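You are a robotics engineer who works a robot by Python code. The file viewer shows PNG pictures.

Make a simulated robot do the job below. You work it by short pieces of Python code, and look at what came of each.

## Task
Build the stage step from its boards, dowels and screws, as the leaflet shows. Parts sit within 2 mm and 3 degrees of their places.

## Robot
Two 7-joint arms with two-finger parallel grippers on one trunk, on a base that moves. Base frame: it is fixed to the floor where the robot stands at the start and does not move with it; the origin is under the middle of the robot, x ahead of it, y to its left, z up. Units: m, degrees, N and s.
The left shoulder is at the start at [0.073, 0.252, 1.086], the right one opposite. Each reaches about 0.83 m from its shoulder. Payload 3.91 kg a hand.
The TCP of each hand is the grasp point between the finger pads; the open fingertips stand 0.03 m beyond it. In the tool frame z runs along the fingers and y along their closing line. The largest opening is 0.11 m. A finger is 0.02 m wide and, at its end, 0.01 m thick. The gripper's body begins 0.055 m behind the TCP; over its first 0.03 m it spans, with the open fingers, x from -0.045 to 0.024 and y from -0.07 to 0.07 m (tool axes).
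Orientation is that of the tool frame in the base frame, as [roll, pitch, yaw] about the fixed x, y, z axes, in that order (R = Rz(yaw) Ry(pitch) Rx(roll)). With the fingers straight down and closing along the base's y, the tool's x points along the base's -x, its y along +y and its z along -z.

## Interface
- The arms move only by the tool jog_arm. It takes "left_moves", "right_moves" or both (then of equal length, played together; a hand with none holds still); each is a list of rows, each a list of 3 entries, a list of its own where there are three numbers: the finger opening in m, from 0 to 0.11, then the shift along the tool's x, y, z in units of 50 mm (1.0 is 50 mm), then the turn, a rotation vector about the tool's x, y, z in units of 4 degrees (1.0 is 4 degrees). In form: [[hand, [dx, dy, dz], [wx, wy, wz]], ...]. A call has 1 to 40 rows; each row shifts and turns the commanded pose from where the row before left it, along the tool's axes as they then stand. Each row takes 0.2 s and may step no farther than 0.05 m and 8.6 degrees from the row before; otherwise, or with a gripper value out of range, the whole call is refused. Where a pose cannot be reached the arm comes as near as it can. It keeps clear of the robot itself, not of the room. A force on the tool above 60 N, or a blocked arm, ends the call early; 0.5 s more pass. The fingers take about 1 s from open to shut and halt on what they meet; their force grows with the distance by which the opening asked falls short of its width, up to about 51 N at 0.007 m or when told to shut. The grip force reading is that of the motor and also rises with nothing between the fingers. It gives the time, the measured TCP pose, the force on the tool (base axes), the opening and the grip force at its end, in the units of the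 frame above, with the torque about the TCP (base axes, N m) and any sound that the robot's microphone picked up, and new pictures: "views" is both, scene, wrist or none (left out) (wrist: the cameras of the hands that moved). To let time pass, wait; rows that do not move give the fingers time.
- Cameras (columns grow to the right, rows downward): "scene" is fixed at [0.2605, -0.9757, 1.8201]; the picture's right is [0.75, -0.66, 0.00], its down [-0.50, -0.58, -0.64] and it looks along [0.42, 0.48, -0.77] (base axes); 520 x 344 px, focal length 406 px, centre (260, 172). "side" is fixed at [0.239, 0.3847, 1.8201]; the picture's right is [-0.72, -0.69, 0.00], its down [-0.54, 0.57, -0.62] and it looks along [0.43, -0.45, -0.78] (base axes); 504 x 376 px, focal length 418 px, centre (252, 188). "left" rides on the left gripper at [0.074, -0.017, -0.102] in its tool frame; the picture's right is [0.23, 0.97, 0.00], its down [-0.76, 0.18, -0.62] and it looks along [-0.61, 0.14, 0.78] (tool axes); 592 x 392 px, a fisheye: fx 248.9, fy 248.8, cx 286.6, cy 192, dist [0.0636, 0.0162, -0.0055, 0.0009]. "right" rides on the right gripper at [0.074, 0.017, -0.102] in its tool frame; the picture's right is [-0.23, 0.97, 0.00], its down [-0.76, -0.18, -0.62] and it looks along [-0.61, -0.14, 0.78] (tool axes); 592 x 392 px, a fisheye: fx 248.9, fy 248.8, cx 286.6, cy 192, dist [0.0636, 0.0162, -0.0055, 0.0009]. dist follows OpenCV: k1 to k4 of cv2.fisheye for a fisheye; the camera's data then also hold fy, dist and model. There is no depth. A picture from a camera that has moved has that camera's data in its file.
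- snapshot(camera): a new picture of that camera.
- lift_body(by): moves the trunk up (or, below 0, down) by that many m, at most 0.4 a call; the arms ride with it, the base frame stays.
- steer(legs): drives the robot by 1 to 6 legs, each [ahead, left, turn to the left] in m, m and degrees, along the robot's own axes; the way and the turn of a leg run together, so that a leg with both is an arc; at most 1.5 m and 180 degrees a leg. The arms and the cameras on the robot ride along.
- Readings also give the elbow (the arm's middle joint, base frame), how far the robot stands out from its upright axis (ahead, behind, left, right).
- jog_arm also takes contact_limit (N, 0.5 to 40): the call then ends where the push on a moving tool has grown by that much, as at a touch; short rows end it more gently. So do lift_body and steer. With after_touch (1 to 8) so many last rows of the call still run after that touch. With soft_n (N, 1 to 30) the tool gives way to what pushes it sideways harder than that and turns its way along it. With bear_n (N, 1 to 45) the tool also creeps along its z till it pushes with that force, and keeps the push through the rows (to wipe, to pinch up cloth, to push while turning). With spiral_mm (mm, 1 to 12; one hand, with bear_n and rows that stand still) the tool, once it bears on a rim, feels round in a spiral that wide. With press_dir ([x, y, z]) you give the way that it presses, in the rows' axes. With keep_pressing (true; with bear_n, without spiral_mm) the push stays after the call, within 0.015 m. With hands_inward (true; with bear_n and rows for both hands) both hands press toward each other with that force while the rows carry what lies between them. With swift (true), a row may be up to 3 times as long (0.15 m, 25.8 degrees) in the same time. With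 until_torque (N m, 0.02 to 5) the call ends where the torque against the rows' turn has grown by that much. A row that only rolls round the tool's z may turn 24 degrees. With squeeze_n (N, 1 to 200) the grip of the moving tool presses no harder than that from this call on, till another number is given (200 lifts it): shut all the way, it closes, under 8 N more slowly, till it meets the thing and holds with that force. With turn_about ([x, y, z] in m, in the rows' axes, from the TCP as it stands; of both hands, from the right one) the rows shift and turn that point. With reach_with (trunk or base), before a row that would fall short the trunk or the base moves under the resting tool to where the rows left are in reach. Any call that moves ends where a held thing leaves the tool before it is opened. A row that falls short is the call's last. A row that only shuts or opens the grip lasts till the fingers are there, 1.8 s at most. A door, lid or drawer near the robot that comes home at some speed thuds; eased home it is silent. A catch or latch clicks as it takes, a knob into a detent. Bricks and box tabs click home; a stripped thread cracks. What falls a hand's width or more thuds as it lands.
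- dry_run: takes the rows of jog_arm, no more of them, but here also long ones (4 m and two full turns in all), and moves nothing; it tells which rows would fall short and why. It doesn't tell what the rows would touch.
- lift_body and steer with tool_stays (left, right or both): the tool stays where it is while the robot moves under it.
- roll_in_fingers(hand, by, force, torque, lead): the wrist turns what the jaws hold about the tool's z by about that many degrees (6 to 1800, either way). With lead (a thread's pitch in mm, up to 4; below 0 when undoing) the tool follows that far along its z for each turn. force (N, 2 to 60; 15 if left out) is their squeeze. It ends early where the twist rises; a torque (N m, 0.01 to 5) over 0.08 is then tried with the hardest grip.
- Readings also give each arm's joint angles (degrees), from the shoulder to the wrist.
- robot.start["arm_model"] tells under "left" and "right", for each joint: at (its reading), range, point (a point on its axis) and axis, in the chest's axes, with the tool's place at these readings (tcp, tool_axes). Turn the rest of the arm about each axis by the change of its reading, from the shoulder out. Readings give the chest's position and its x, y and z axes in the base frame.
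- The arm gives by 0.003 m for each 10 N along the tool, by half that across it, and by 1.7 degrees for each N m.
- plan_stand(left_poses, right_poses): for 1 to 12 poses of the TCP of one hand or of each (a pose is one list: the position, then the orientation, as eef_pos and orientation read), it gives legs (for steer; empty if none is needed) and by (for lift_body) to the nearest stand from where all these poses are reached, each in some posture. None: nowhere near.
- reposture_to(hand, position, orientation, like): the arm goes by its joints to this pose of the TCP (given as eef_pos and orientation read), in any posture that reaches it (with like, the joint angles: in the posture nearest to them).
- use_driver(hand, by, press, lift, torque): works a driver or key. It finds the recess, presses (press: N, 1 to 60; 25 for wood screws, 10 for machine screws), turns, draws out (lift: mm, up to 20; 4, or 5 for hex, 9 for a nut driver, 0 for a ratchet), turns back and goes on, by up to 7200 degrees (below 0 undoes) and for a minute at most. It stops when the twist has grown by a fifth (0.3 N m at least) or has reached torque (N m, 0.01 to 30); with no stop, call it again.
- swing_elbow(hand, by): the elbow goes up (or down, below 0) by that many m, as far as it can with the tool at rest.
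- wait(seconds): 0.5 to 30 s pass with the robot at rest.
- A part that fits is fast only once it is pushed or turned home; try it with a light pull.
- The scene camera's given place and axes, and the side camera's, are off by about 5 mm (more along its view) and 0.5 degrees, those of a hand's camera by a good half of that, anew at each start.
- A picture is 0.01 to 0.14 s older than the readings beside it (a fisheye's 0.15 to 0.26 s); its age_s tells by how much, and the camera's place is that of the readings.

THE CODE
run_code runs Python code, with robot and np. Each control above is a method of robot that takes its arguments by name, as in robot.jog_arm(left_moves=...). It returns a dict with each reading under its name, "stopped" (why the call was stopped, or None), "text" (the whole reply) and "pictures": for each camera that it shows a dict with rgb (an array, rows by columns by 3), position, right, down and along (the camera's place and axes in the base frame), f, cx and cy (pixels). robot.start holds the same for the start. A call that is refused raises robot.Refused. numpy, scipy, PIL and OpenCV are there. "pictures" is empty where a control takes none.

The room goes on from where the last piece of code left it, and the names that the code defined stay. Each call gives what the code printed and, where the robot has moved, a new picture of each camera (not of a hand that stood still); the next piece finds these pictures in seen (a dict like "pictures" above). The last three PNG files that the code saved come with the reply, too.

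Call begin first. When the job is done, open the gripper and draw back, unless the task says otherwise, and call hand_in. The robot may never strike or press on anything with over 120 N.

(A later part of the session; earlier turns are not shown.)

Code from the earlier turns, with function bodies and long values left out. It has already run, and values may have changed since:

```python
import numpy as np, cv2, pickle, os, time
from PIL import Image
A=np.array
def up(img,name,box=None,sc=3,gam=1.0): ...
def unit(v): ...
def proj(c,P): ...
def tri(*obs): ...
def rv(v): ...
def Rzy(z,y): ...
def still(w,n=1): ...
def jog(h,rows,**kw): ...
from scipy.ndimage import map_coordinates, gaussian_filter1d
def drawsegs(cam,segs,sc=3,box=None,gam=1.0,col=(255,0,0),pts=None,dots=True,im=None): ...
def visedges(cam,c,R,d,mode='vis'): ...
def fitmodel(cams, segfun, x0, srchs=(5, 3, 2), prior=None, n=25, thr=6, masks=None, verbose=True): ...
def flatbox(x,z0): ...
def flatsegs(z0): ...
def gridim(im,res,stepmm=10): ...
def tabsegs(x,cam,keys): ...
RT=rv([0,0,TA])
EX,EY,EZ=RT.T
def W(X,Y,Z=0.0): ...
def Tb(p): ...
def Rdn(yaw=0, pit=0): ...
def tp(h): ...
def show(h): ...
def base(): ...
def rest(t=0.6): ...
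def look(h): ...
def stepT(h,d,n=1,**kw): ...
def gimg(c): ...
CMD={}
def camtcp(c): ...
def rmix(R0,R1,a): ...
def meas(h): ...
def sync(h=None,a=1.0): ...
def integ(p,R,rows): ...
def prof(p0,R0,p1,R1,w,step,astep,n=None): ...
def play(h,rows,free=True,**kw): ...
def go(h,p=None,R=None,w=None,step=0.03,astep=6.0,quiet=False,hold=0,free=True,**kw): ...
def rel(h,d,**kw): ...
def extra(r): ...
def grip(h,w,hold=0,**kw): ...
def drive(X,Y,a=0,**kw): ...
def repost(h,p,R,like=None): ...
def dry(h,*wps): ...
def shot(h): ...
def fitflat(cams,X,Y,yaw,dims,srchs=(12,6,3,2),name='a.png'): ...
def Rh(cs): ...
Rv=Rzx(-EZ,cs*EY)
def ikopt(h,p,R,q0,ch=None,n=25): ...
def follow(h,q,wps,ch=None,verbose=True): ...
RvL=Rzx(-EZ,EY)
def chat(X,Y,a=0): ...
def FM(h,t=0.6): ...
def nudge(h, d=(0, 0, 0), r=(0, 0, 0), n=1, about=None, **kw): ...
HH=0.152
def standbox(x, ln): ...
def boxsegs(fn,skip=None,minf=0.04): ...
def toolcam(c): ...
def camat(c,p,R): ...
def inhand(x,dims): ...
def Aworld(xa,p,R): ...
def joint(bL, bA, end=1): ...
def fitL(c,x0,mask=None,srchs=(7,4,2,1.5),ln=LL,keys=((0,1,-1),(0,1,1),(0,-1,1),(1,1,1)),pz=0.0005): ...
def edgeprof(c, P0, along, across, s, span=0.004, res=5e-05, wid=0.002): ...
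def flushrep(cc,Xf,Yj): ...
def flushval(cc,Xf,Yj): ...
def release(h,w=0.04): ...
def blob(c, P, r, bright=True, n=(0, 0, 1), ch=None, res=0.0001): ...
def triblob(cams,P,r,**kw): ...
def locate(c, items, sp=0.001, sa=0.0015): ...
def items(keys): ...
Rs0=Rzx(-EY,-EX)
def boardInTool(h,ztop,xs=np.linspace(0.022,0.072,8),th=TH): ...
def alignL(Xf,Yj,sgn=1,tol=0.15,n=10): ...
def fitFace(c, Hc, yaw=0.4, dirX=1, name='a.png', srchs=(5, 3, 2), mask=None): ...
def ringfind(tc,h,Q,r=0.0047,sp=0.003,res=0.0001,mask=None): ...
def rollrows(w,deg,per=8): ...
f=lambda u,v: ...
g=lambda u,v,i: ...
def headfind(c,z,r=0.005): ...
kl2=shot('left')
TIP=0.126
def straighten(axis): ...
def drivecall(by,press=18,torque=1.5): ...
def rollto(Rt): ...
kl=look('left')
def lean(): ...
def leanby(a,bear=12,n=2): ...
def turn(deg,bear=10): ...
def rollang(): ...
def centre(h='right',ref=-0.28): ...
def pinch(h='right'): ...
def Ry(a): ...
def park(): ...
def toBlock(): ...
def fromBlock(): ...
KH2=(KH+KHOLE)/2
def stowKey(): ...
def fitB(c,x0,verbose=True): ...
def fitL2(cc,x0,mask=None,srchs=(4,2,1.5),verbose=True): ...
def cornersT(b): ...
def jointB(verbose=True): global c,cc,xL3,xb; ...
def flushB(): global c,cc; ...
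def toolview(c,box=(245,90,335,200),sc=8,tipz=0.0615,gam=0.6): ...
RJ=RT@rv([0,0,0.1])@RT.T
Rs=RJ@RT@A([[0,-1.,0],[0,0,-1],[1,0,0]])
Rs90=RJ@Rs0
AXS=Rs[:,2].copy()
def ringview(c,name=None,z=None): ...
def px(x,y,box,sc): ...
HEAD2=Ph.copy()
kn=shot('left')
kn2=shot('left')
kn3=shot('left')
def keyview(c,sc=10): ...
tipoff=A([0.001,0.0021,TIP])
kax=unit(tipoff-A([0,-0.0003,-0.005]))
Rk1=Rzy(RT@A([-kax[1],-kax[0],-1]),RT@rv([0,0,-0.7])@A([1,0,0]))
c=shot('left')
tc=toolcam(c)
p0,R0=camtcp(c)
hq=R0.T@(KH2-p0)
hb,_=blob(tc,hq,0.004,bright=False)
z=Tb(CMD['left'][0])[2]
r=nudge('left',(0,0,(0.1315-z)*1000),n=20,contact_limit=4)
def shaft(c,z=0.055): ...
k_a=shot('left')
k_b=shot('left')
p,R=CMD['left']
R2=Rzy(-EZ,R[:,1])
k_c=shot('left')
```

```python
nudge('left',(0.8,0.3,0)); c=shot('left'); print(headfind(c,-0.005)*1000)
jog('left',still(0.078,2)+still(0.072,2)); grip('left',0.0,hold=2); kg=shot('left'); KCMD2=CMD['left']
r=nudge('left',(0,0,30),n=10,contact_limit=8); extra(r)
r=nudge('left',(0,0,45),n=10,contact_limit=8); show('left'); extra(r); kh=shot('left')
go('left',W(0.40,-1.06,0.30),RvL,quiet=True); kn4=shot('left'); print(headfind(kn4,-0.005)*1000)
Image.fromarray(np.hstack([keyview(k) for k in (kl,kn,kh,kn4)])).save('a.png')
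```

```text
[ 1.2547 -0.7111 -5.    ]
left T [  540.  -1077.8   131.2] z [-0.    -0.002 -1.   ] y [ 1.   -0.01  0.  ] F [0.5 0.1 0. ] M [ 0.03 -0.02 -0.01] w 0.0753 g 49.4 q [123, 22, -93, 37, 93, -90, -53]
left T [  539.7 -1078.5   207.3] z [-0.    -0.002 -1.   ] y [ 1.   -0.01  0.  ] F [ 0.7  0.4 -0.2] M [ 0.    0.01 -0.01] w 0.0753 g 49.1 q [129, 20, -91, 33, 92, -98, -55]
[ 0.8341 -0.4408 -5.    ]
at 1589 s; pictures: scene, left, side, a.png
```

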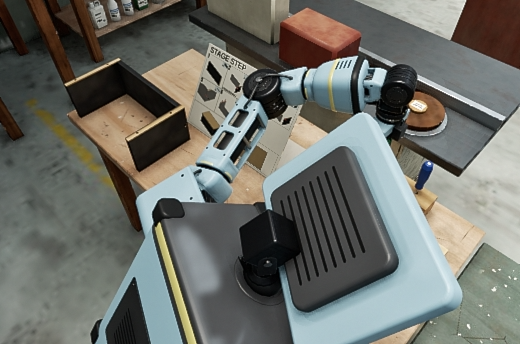

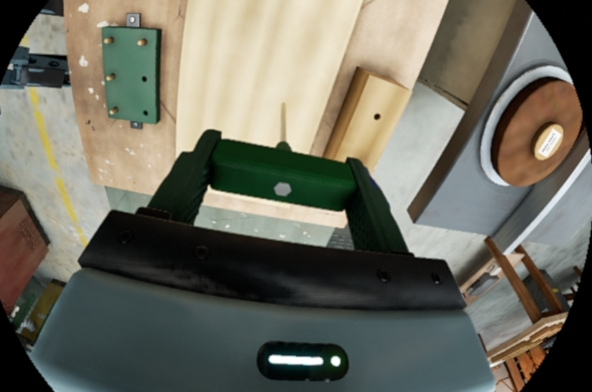

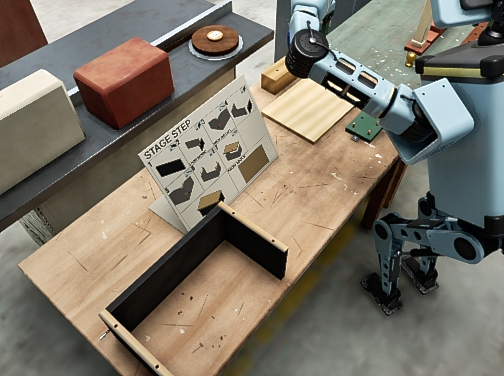

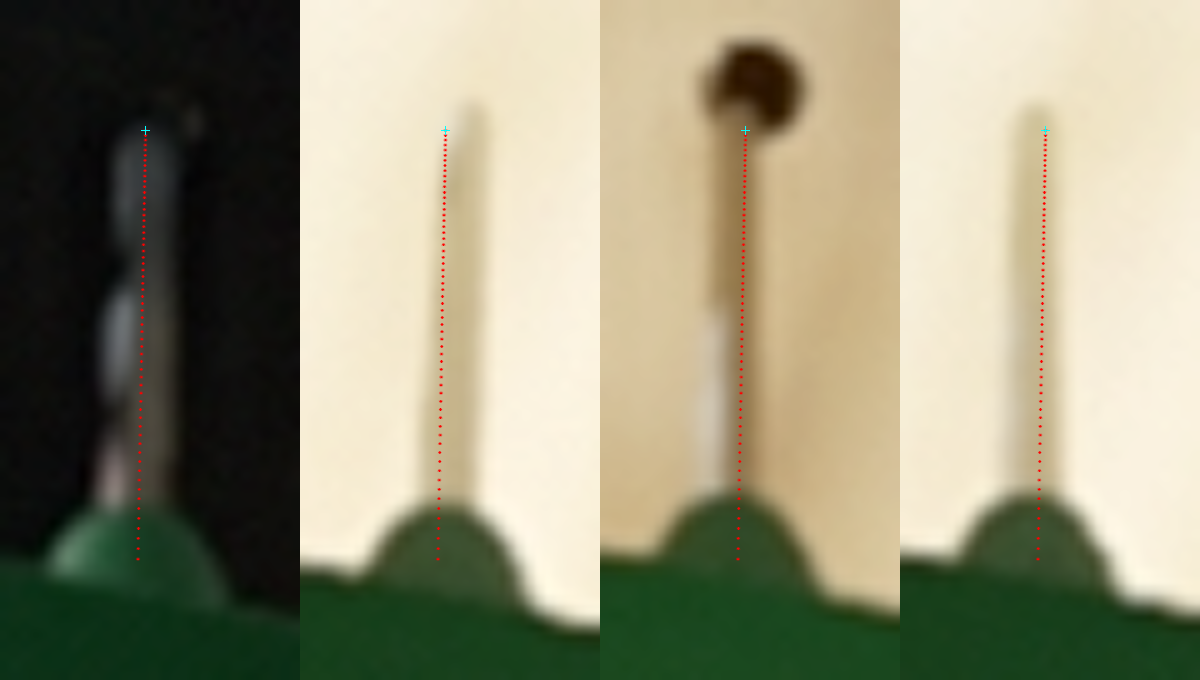

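```python
go('left',W(0.17,-1.03,0.33),Rdn(-22),quiet=True); fromBlock(); drive(-0.42,-0.085); drive(-0.245,-0.085)
go('right',W(0.236,-0.222,0.26),Rv,w=0.04,quiet=True); go('right',W(0.236,-0.222,0.195),Rv,step=0.02,quiet=True)
c,a,b=boardInTool('right',Tb(CMD['right'][0])[2]-HH); assert abs(np.median(a)+np.median(b))/2<3
go('right',W(0.2365,-0.222,0.124),Rv,step=0.012,contact_limit=5)
centre(); pinch('right'); print('lean',lean())
dry('left',(W(0.236,0.20,0.25),Rdn()),(W(0.236,0.19,0.12),Rs0),(W(0.236,0.15,0.076),Rs),(W(0.236,0.08,0.076),Rs))
```

```text
base [ -0.4015  -1.082  -21.8492] None
base [-0.4028 -0.0744 -0.5492] None
base [-0.2452 -0.0893  0.0508] None
edges [-0.6  -0.44 -0.44 -0.35 -0.4  -0.28 -0.28 -0.3 ] [0.42 0.43 0.41 0.47 0.52 0.58 0.55 0.65]
go err 2.0mm 0.3deg right T [ 235.6 -220.2  124. ] z [-0.002 -0.    -1.   ] y [-1.    -0.004  0.002] F [-0.2  0.2 -0.3] M [-0.01 -0.01 -0.02] w 0.0402 g 0.0 q [129, 34, -97, 108, 95, -85, -18]
edges [-0.51 -0.54 -0.44 -0.38 -0.43 -0.23 -0.16 -0.23] [0.88 0.03 0.42 0.58 0.65 0.72 0.77 0.81]
off 0.15 yaw 0.32
right T [ 235.5 -220.2  124.2] z [ 0.  0. -1.] y [-1.    -0.001 -0.   ] F [-1.1  0.6 -0.2] M [-0.02  0.01  0.03] w 0.018 g 50.8 q [129, 34, -97, 108, 95, -85, -17]
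lean 0.03439307378723432
3 9 16 17 every row is in reach
at 1619 s; pictures: scene, right, left, side
```

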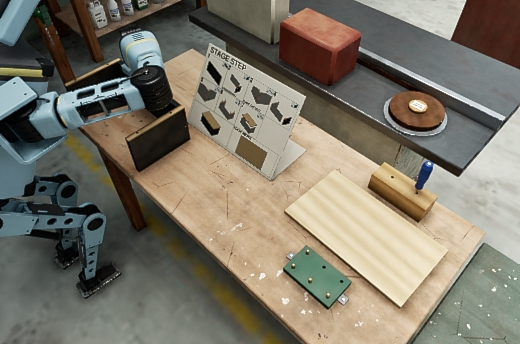

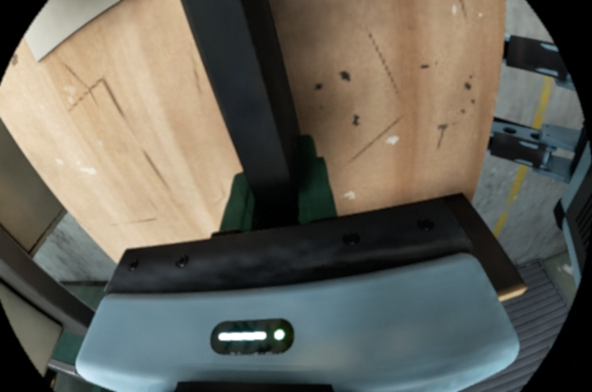

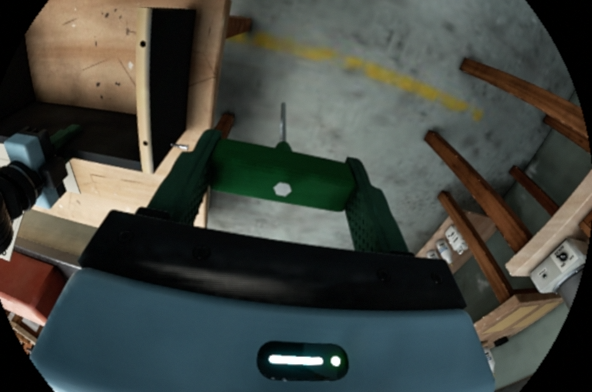

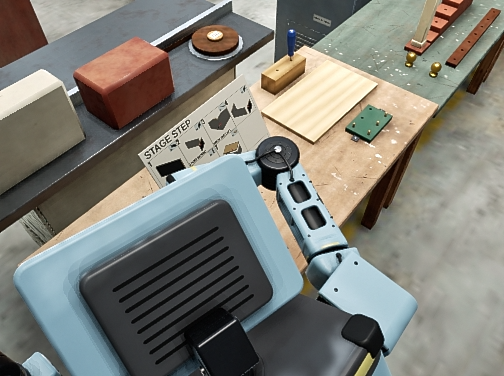

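```python
r=jog('right',still(0.0,4),bear_n=12,keep_pressing=True); extra(r); show('right'); print('lean',lean())
go('left',W(0.236,0.20,0.25),Rdn(),quiet=True); go('left',W(0.236,0.19,0.12),Rs0,quiet=True); go('left',W(0.2365,0.15,0.075),Rs90,quiet=True)
go('left',W(0.2368,0.135,0.075),Rs90,step=0.008); k90=shot('left')
go('left',None,Rs,astep=8); k0b=shot('left')
def kv(c,sc=14):
    p0,R0=camtcp(c); hq=R0.T@(HEAD2-p0); print(np.round(hq*1000,1)); return drawsegs(toolcam(c),[],sc,(265,75,305,125),gam=0.5,pts=[hq,A([0.001,-0.001,hq[2]])])
Image.fromarray(np.hstack([kv(k90),kv(k0b)])).save('a.png')
```

```text
right T [ 235.4 -220.2  124.2] z [ 0.  0. -1.] y [-1.    -0.001 -0.   ] F [ 0.1 -1.4 12.3] M [-0.03  0.13  0.01] w 0.018 g 51.2 q [128, 34, -97, 108, 95, -85, -18]
lean 0.03740707812282832
go err 0.5mm 0.2deg left T [236.8 135.   75.5] z [-0.001 -1.    -0.002] y [-0.002  0.002 -1.   ] F [ 0.6 -0.8 -0.4] M [-0.01 -0.04  0.03] w 0.0753 g 49.0 q [58, 53, -39, 90, 150, -67, -6]
go err 1.0mm 0.2deg left T [236.9 134.1  75.7] z [-0.001 -1.    -0.002] y [-1.     0.001 -0.001] F [-0.1 -0.2  0.1] M [ 0.04 -0.03  0.  ] w 0.0753 g 49.5 q [55, 50, -34, 90, 145, -69, 87]
[ -0.2  -0.9 148. ]
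[ -1.2  -1.5 148.7]
at 1631 s; pictures: scene, left, side, a.png
```

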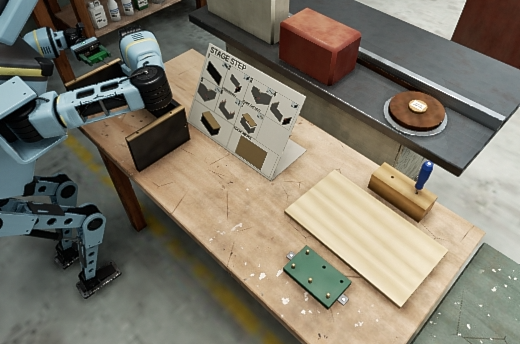

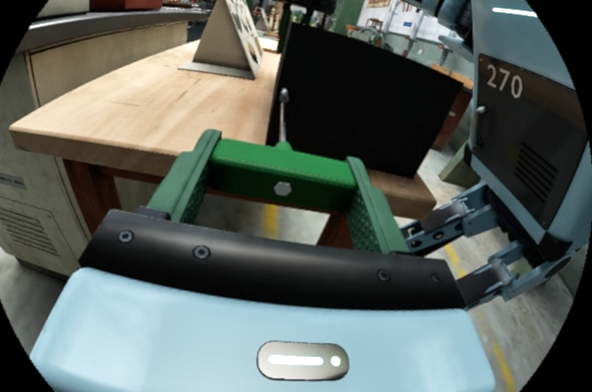

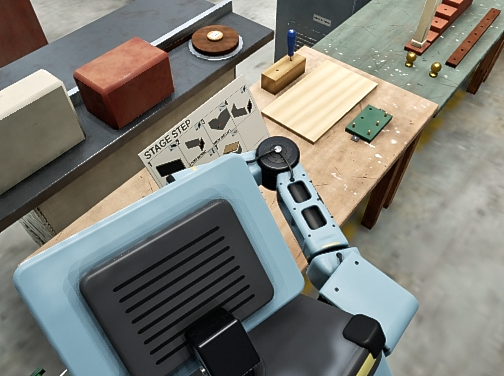

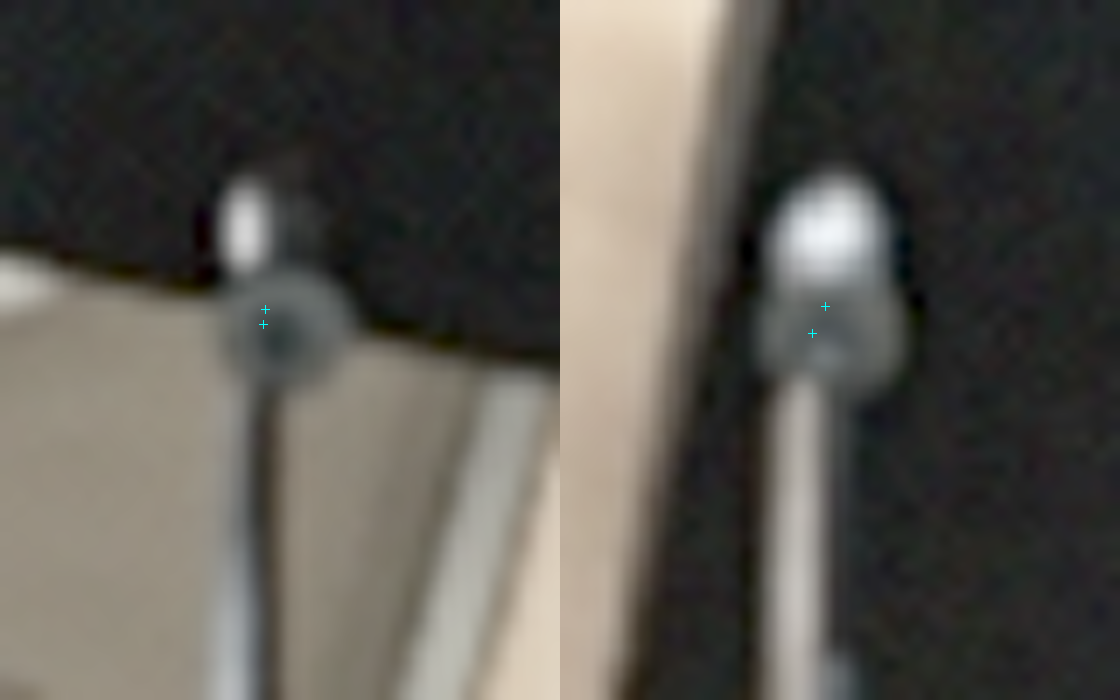

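```python
nudge('left',(-0.7,-15.5,-1.2),n=5,contact_limit=4); c=shot('left'); i1=kv(c)
r=drivecall(720); c=shot('left'); up(c,'b.png',sc=2,gam=0.6); Image.fromarray(i1).save('a.png'); print('lean',lean())
```

```text
[ -0.7  -3.1 133. ]
stopped: the bit has found no recess
  > turned: 240.0
  > stopped: the bit has found no recess
took 62.69999999999982
left T [239.5 108.8  74.6] z [ 0.015 -1.    -0.005] y [ 0.301  0.009 -0.954] F [ 0.3 -0.1 -0.9] M [0.03 0.01 0.02] w 0.0753 g 49.6 q [46, 30, -8, 92, 120, -81, -4]
right T [ 236.7 -221.3  123.8] z [-0.     0.002 -1.   ] y [-1.    -0.001 -0.   ] F [-1.6 -4.4 11.8] M [ 0.25 -0.15  0.03] w 0.018 g 50.9 q [128, 34, -98, 108, 95, -85, -18]
lean 0.18669065437946636
at 1697 s; pictures: scene, left, side, b.png, a.png
```

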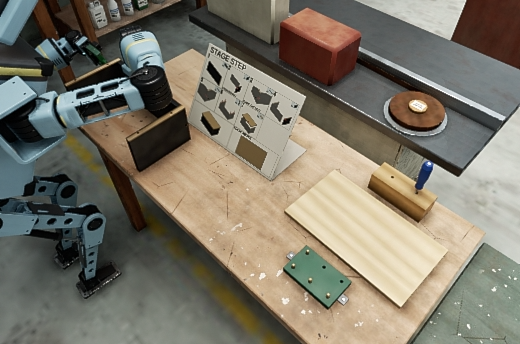

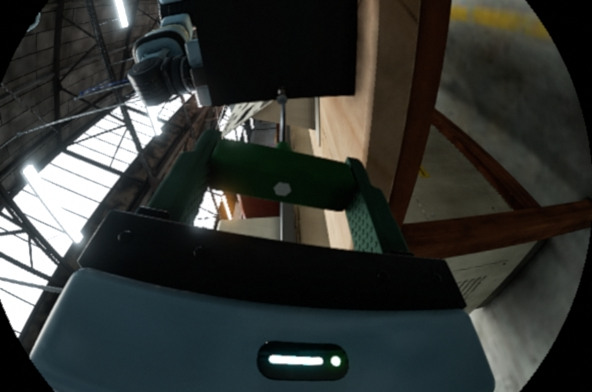

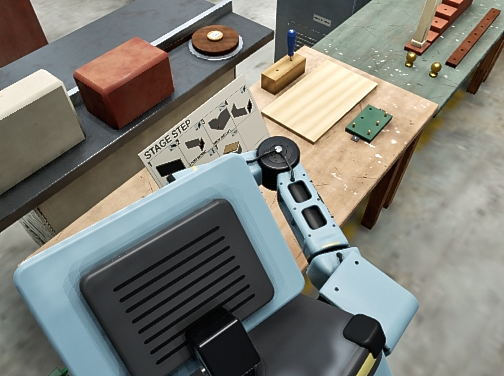

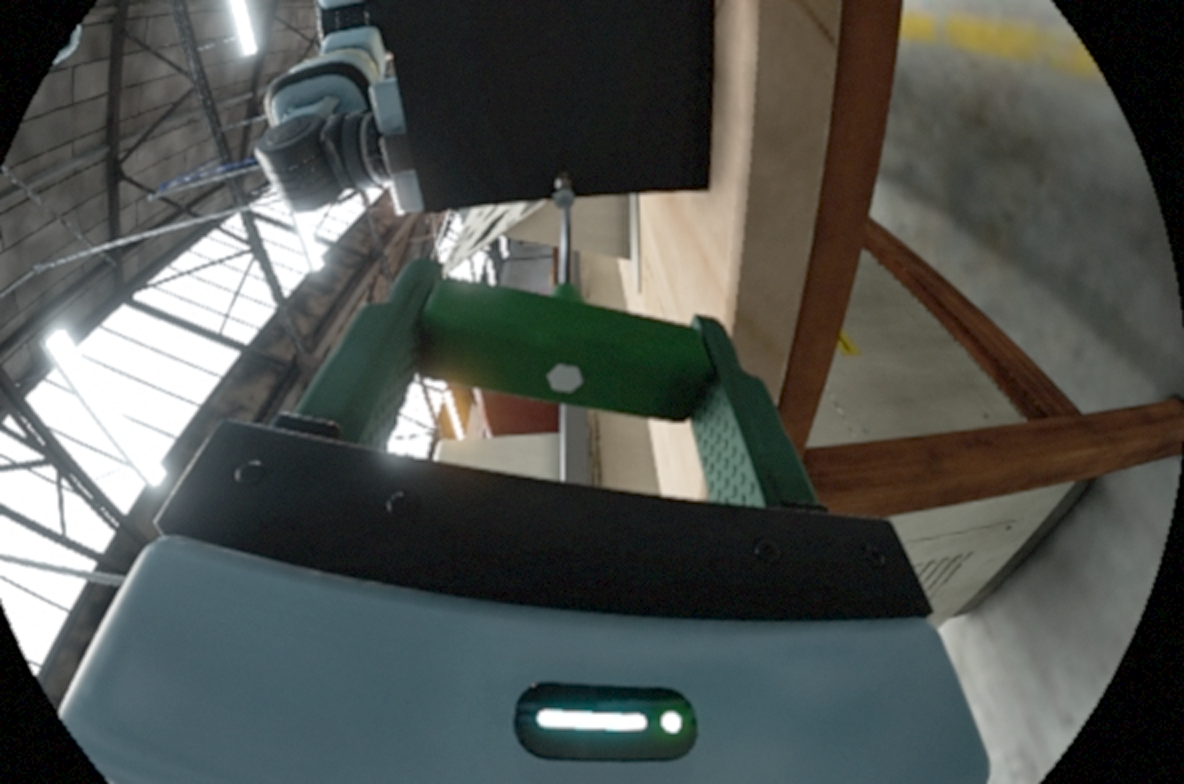

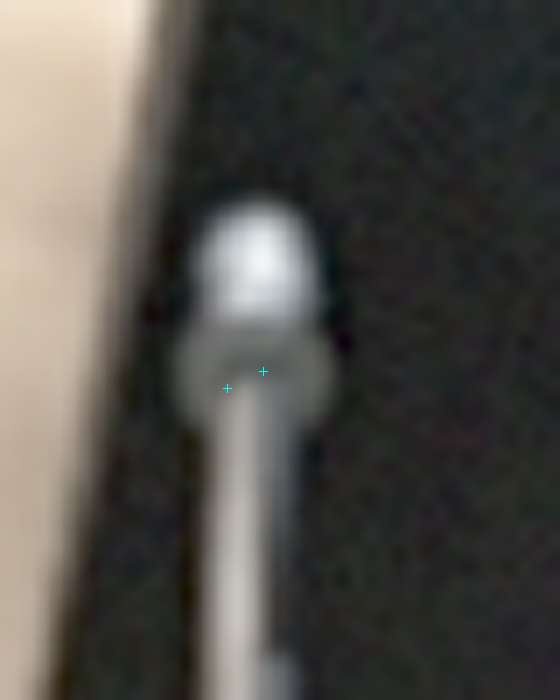

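```python
print(r['text'][-600:])
c=shot('left'); i1=kv(c); p,R=meas('left'); print('tip',np.round(Tb(p+R@A([0.001,-0.001,TIP]))*1000,1),FM('left'))
play('left',[[0.0,[0,0,-0.04],[0,0,0]]]*6,free=False); c=shot('left'); i2=kv(c); show('left')
rollto(Rs); c3=shot('left'); i3=kv(c3); show('left')
Image.fromarray(np.hstack([i1,i2,i3])).save('a.png'); up(c3,'b.png',(200,10,540,240),4,gam=0.5)
```

```text
e: [-2.0, -5.4, 12.2]
right_mean force: [-1.29, -5.61, 11.89]
right_still pressing with: 12
right_torque: [-0.13, 0.04, -0.02]
right_gripper_width: 0.018
right_finger_force: 51.0
right_joint angles: [128.1, 34.5, -97.5, 107.5, 94.7, -84.9, -17.6]
right_elbow: [0.6263, -0.1024, 1.1175]
trunk travel left (down, up): [-0.349, 0.165]
robot x, y, heading: [0.2362, 0.2871, 4.2]
stands out: [0.539, 0.307, 0.484, 0.481]
chest position: [0.2907, 0.2931, 1.0946]
chest axes: [[0.8571, 0.0602, -0.5116], [-0.0699, 0.9976, 0.0002], [0.5104, 0.0356, 0.8592]]
turned: 240.0
stopped: the bit has found no recess
[  2.8  -2.9 123. ]
tip [239.5 -16.6  73.8] (array([ 1.2113,  0.1127, -1.5   ]), array([-0.0014, -0.0199,  0.05  ]))
[  4.3  -4.3 134.8]
left T [239.6 120.6  75.5] z [ 0.016 -1.    -0.005] y [ 0.301  0.01  -0.954] F [-0.7 -0.4 -0.9] M [ 0.01 -0.   -0.02] w 0.0753 g 48.9 q [46, 31, -7, 91, 120, -82, -5]
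[  0.1   4.5 133.9]
left T [238.  121.9  75.4] z [ 0.018 -1.    -0.005] y [-1.    -0.018 -0.001] F [-0.4  0.  -0.3] M [ 0.02 -0.   -0.02] w 0.0753 g 49.4 q [50, 44, -25, 91, 137, -70, 93]
at 1703 s; pictures: scene, left, side, a.png, b.png
```

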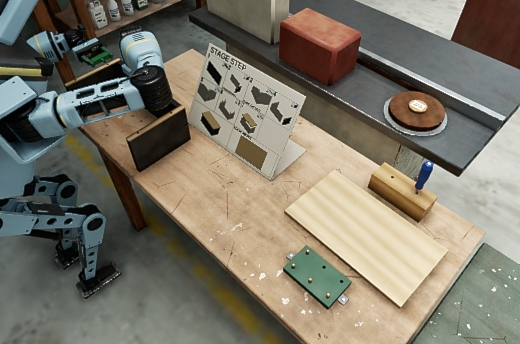

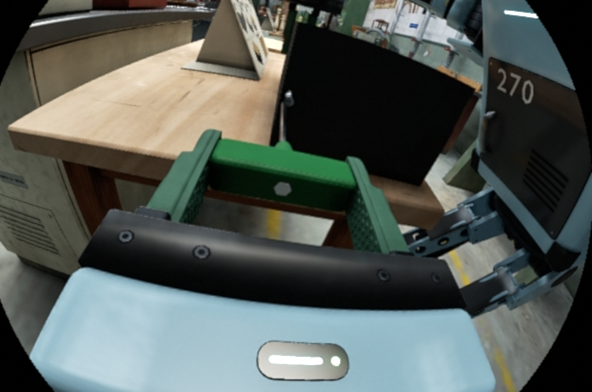

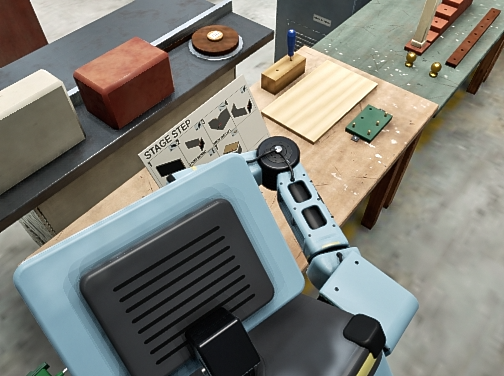

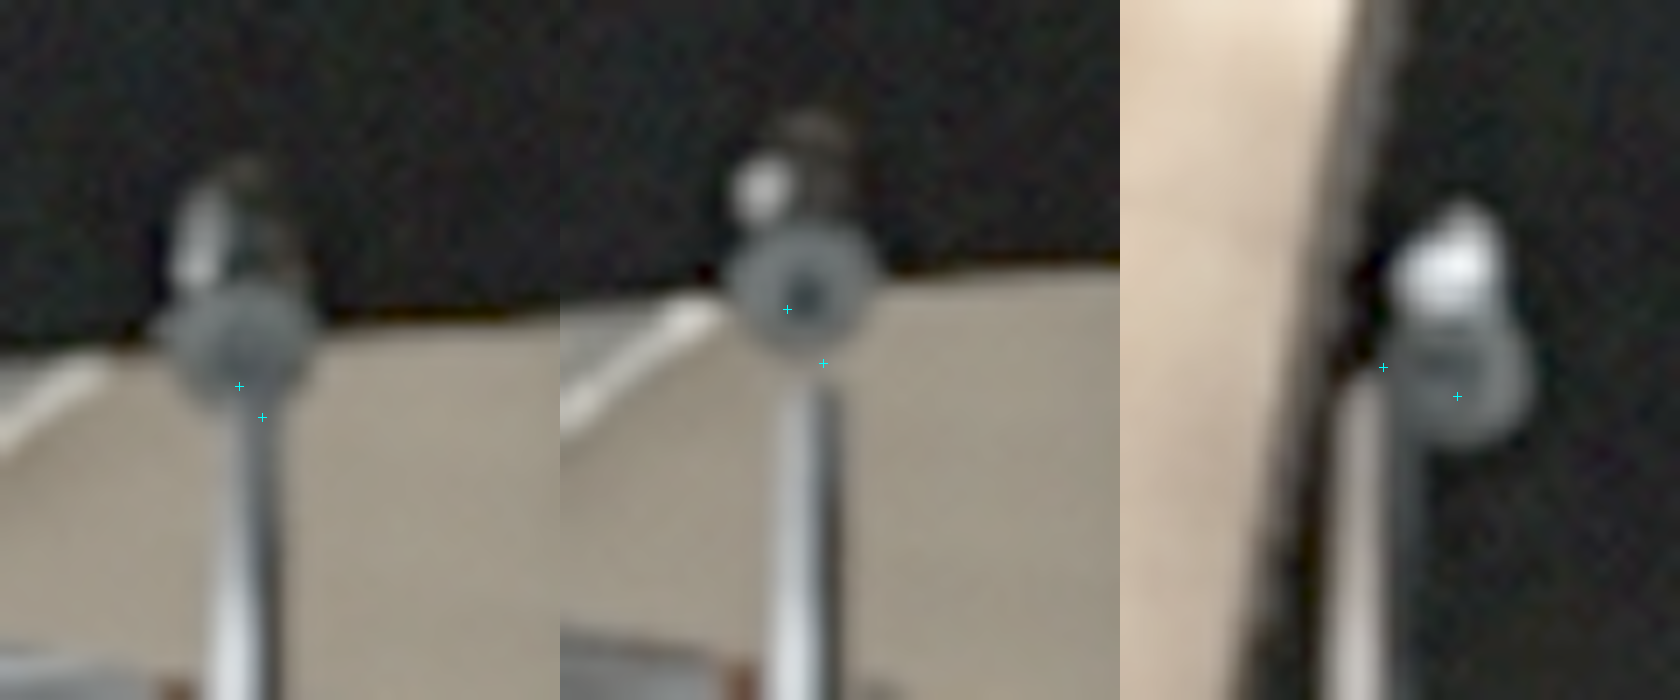

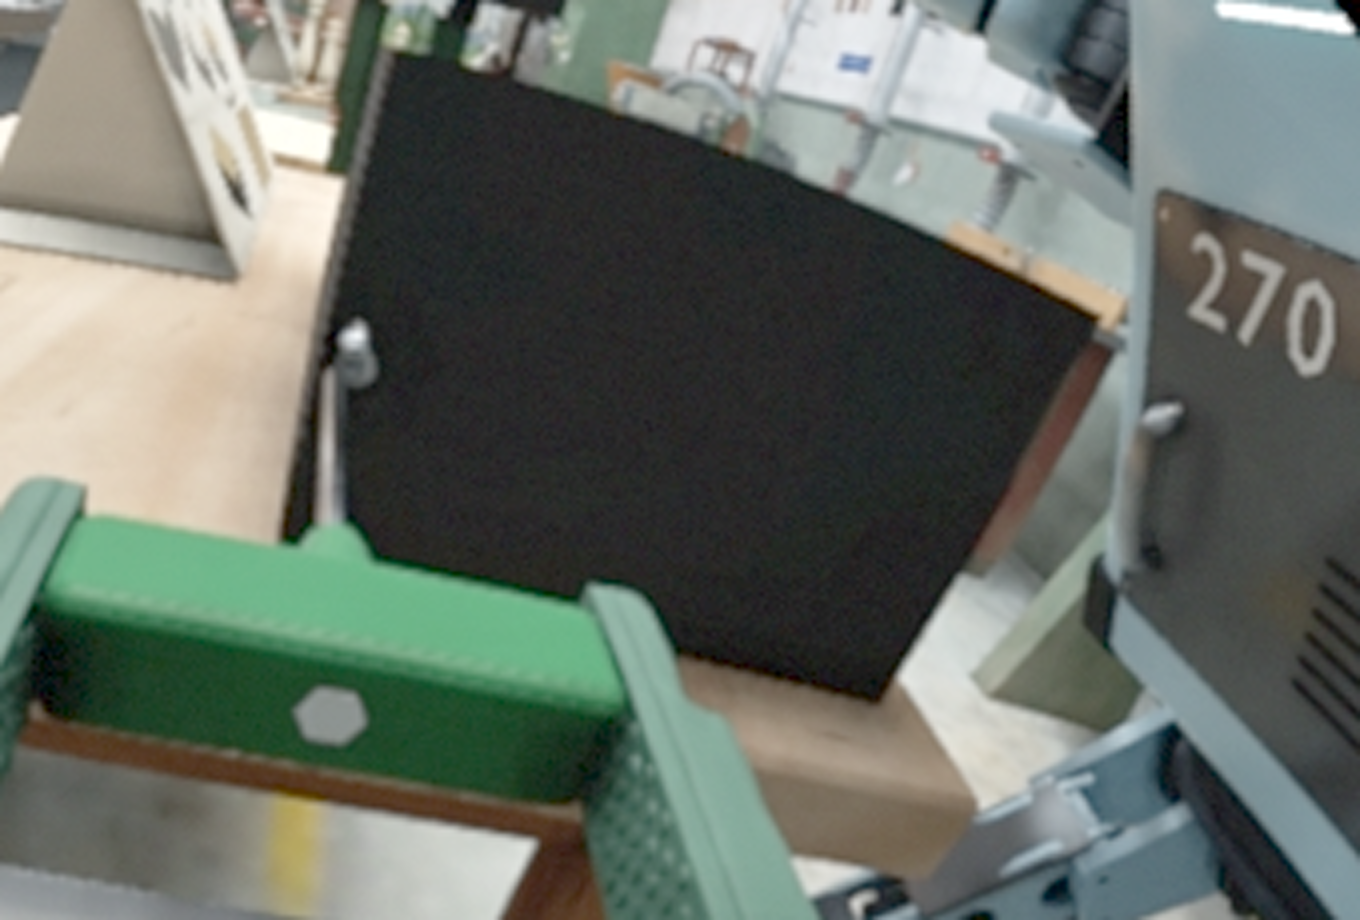

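```python
HEAD2,e=tri((c,*px(245,290,(265,75),14)),(c3,*px(340,375,(265,75),14))); print(np.round(Tb(HEAD2)*1000,1),e)
TO_=A([0.0,-0.001,TIP])
def aim(head,gap=0.007,R=None):
    R=Rs if R is None else R
    go('left',head-AXS*gap-R@TO_,R,step=0.003,astep=0.6,free=False,quiet=True)
    for i in range(2):
        p,Rm=meas('left'); e=head-AXS*gap-(p+Rm@TO_); e=RT.T@e*1000
        if np.hypot(e[0],e[2])<0.6: break
        nudge('left',(e[0]*0.7,0,e[2]*0.7)); rest(0.5)
    return shot('left')
ca=aim(HEAD2); Image.fromarray(kv(ca)).save('a.png')
```

```text
[237.3 -19.3  74. ] [0.6, 0.6]
[ -0.5  -1.  133.9]
at 1704 s; pictures: scene, left, side, a.png
```

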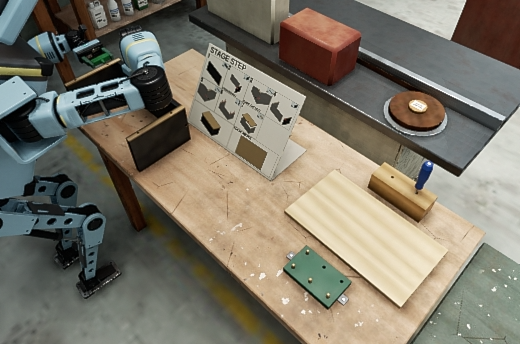

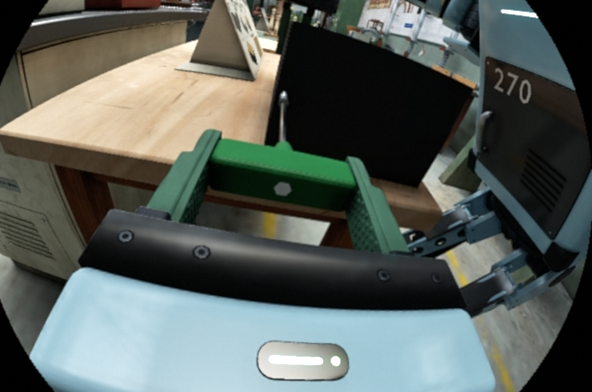

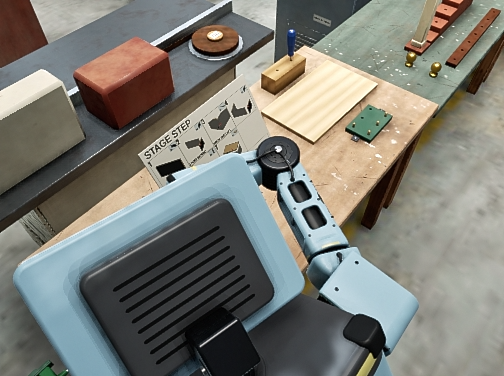

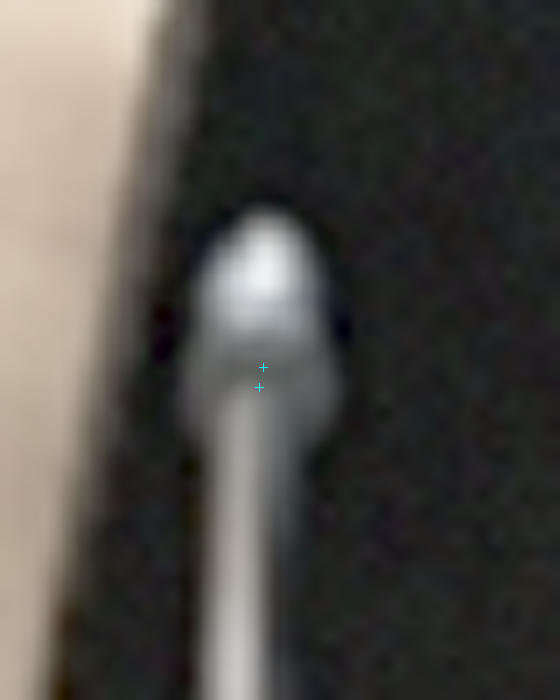

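```python
r=drivecall(720); c=shot('left'); Image.fromarray(kv(c)).save('a.png'); p,R=meas('left'); print('tip',np.round(Tb(p+R@TO_)*1000,1),'lean',lean())
```

```text
stopped: None
  > turned: 718.0
took 46.899999999999864
left T [236.1 101.1  75.8] z [ 0.011 -1.     0.012] y [0.995 0.012 0.104] F [-0.4  0.5 -1. ] M [-0.03  0.04 -0.01] w 0.0753 g 49.4 q [45, 18, 4, 93, 108, -92, -78]
right T [ 237.1 -221.7  122.9] z [ 0.002  0.002 -1.   ] y [-1.     0.001 -0.002] F [-1.5 -6.5 12.1] M [ 0.08 -0.05  0.14] w 0.018 g 50.2 q [128, 34, -97, 108, 94, -85, -18]
[  1.2  -0.6 119.5]
tip [236.7 -25.5  75.8] lean 0.22886057568672757
at 1752 s; pictures: scene, left, side, a.png
```

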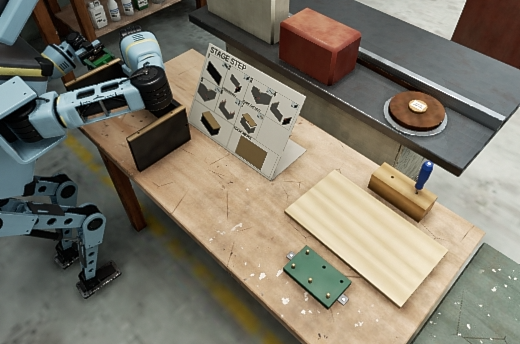

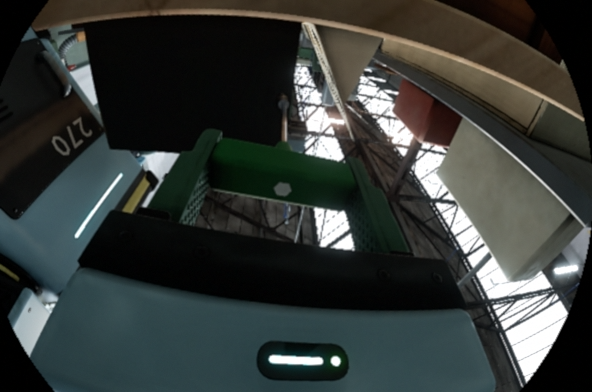

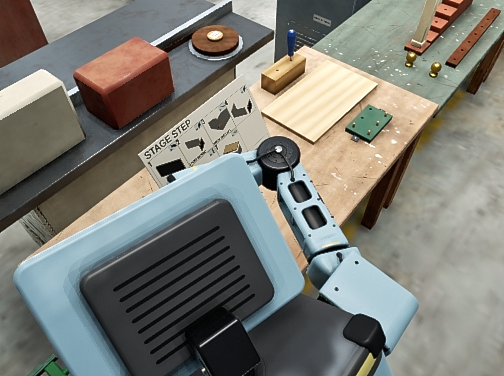

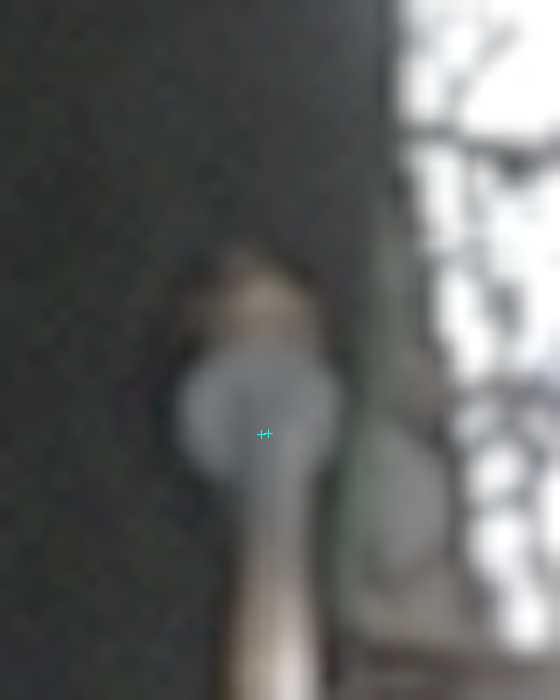

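```python
def redrive(by,press=18):
    global HEAD2
    p,R=meas('left'); tip=Tb(p+R@TO_); old=Tb(HEAD2)
    HEAD2=W(0.5*(tip[0]+old[0]),tip[1]+0.002,0.5*(tip[2]+old[2]))
    play('left',[[0.0,[0,0,-0.036],[0,0,0]]]*5,free=False); rollto(Rs); ca=aim(HEAD2); i1=kv(ca)
    r=drivecall(by,press); p,R=meas('left'); print('tip',np.round(Tb(p+R@TO_)*1000,1),'lean %.2f'%lean()); return r,i1
ims=[]
for i in range(2):
    r,i1=redrive(720); ims.append(i1)
    if r['stopped']: break
Image.fromarray(np.hstack(ims)).save('a.png')
```

```text
[  0.7  -1.7 133.2]
stopped: None
  > turned: 718.0
took 42.5
left T [235.8  93.1  75.6] z [ 0.01  -1.     0.007] y [ 0.993  0.009 -0.122] F [-0.1  0.4 -0.3] M [-0.05  0.03  0.04] w 0.0753 g 49.3 q [45, 19, 1, 93, 110, -89, -65]
right T [ 237.2 -221.8  122.7] z [ 0.003  0.002 -1.   ] y [-1.     0.001 -0.003] F [ 0.4 -5.  10.5] M [ 0.22 -0.19  0.09] w 0.018 g 51.1 q [128, 35, -97, 108, 94, -85, -18]
tip [237.6 -33.4  75.6] lean 0.29
[  1.   -0.4 133.9]
stopped: None
  > turned: 717.0
took 51.600000000000136
left T [238.1  87.4  74.3] z [-0.002 -1.     0.006] y [ 0.993 -0.003 -0.118] F [-0.2  0.9 -1. ] M [ 0.06 -0.   -0.08] w 0.0753 g 49.1 q [46, 18, 2, 93, 108, -90, -65]
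right T [ 237.4 -222.1  121.3] z [ 0.003  0.003 -1.   ] y [-1.     0.001 -0.003] F [-1.  -5.3 11.9] M [ 0.07 -0.09  0.08] w 0.018 g 50.9 q [128, 35, -97, 108, 94, -85, -18]
tip [237.7 -38.4  75.7] lean 0.25
at 1863 s; pictures: scene, left, side, a.png
```

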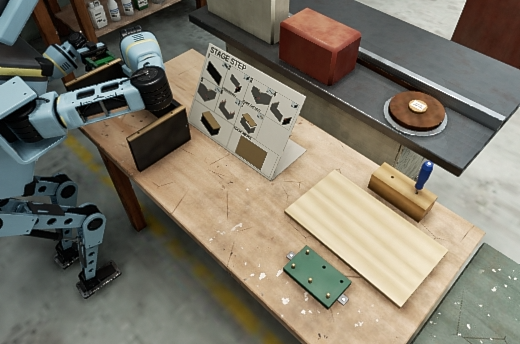

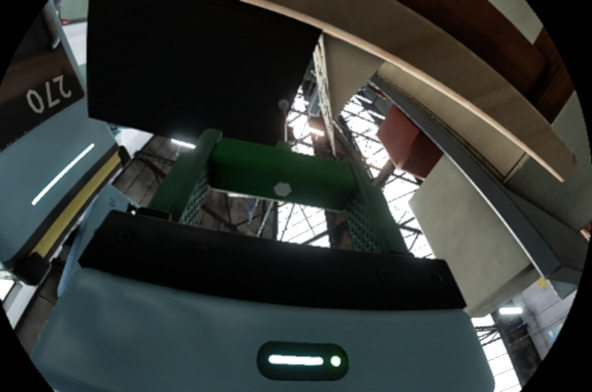

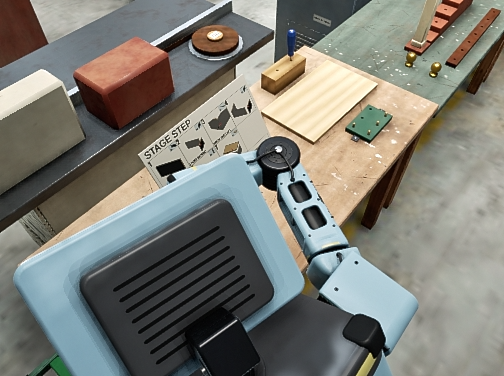

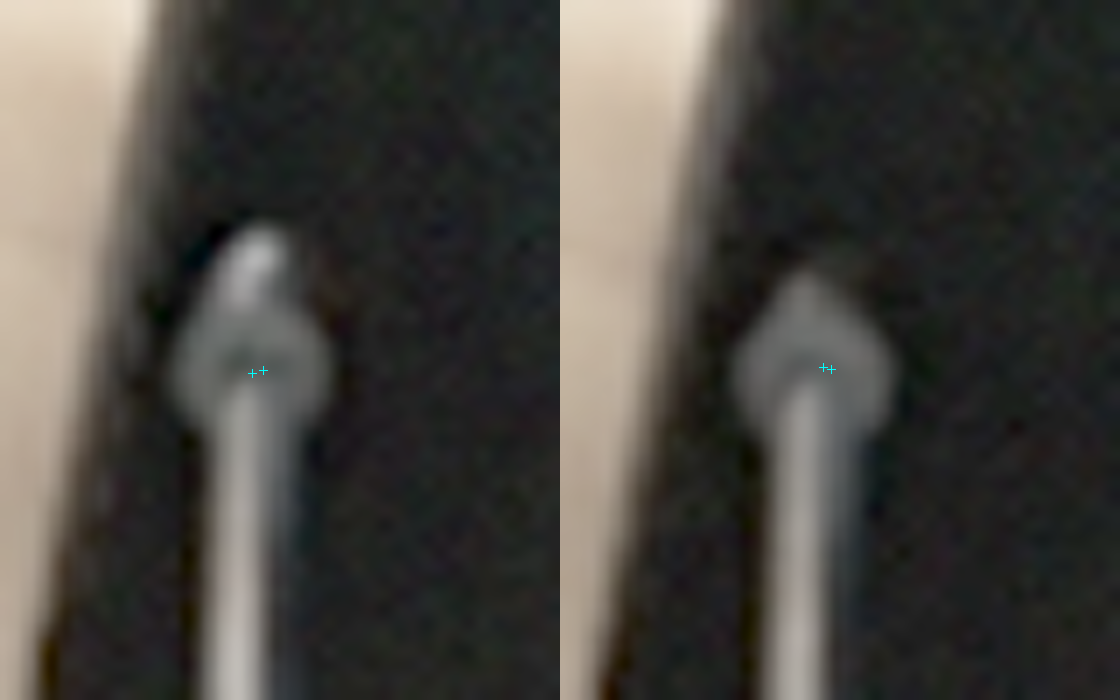

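```python
r,i1=redrive(720)
p,R=meas('left'); tip=Tb(p+R@TO_); old=Tb(HEAD2); HEAD2=W(0.5*(tip[0]+old[0]),tip[1]+0.002,0.5*(tip[2]+old[2]))
play('left',[[0.0,[0,0,-0.06],[0,0,0]]]*6,free=False)
rollto(RJ@RT@A([[1,0,0],[0,0,-1.],[0,1,0]])); cf=shot('left'); show('left')
rollto(Rs); cf2=shot('left'); 
up(cf,'a.png',(180,10,420,170),6,gam=0.5); up(cf2,'b.png',(200,10,540,240),4,gam=0.5)
```

```text
[ -0.6  -0.4 132. ]
stopped: None
  > turned: 447.0
took 58.299999999999955
left T [237.6  87.8  75.3] z [-0.01  -1.     0.006] y [0.402 0.002 0.916] F [-0.5  0.1 -1.6] M [ 0.02 -0.    0.01] w 0.0753 g 49.6 q [46, 14, 5, 93, 105, -95, -137]
right T [ 237.  -222.2  120.8] z [ 0.003 -0.    -1.   ] y [-1.     0.001 -0.003] F [-0.7 -5.7 12.3] M [-0.03 -0.07  0.09] w 0.018 g 51.3 q [128, 34, -97, 108, 94, -85, -18]
tip [236.1 -37.6  75.2] lean 0.27
left T [238.7 105.1  75.7] z [-0.02  -1.     0.007] y [-0.002  0.007  1.   ] F [-0.1 -0.6 -0.4] M [ 0.03 -0.   -0.03] w 0.0753 g 49.9 q [47, 14, 8, 91, 105, -98, -161]
at 1937 s; pictures: scene, left, side, a.png, b.png
```

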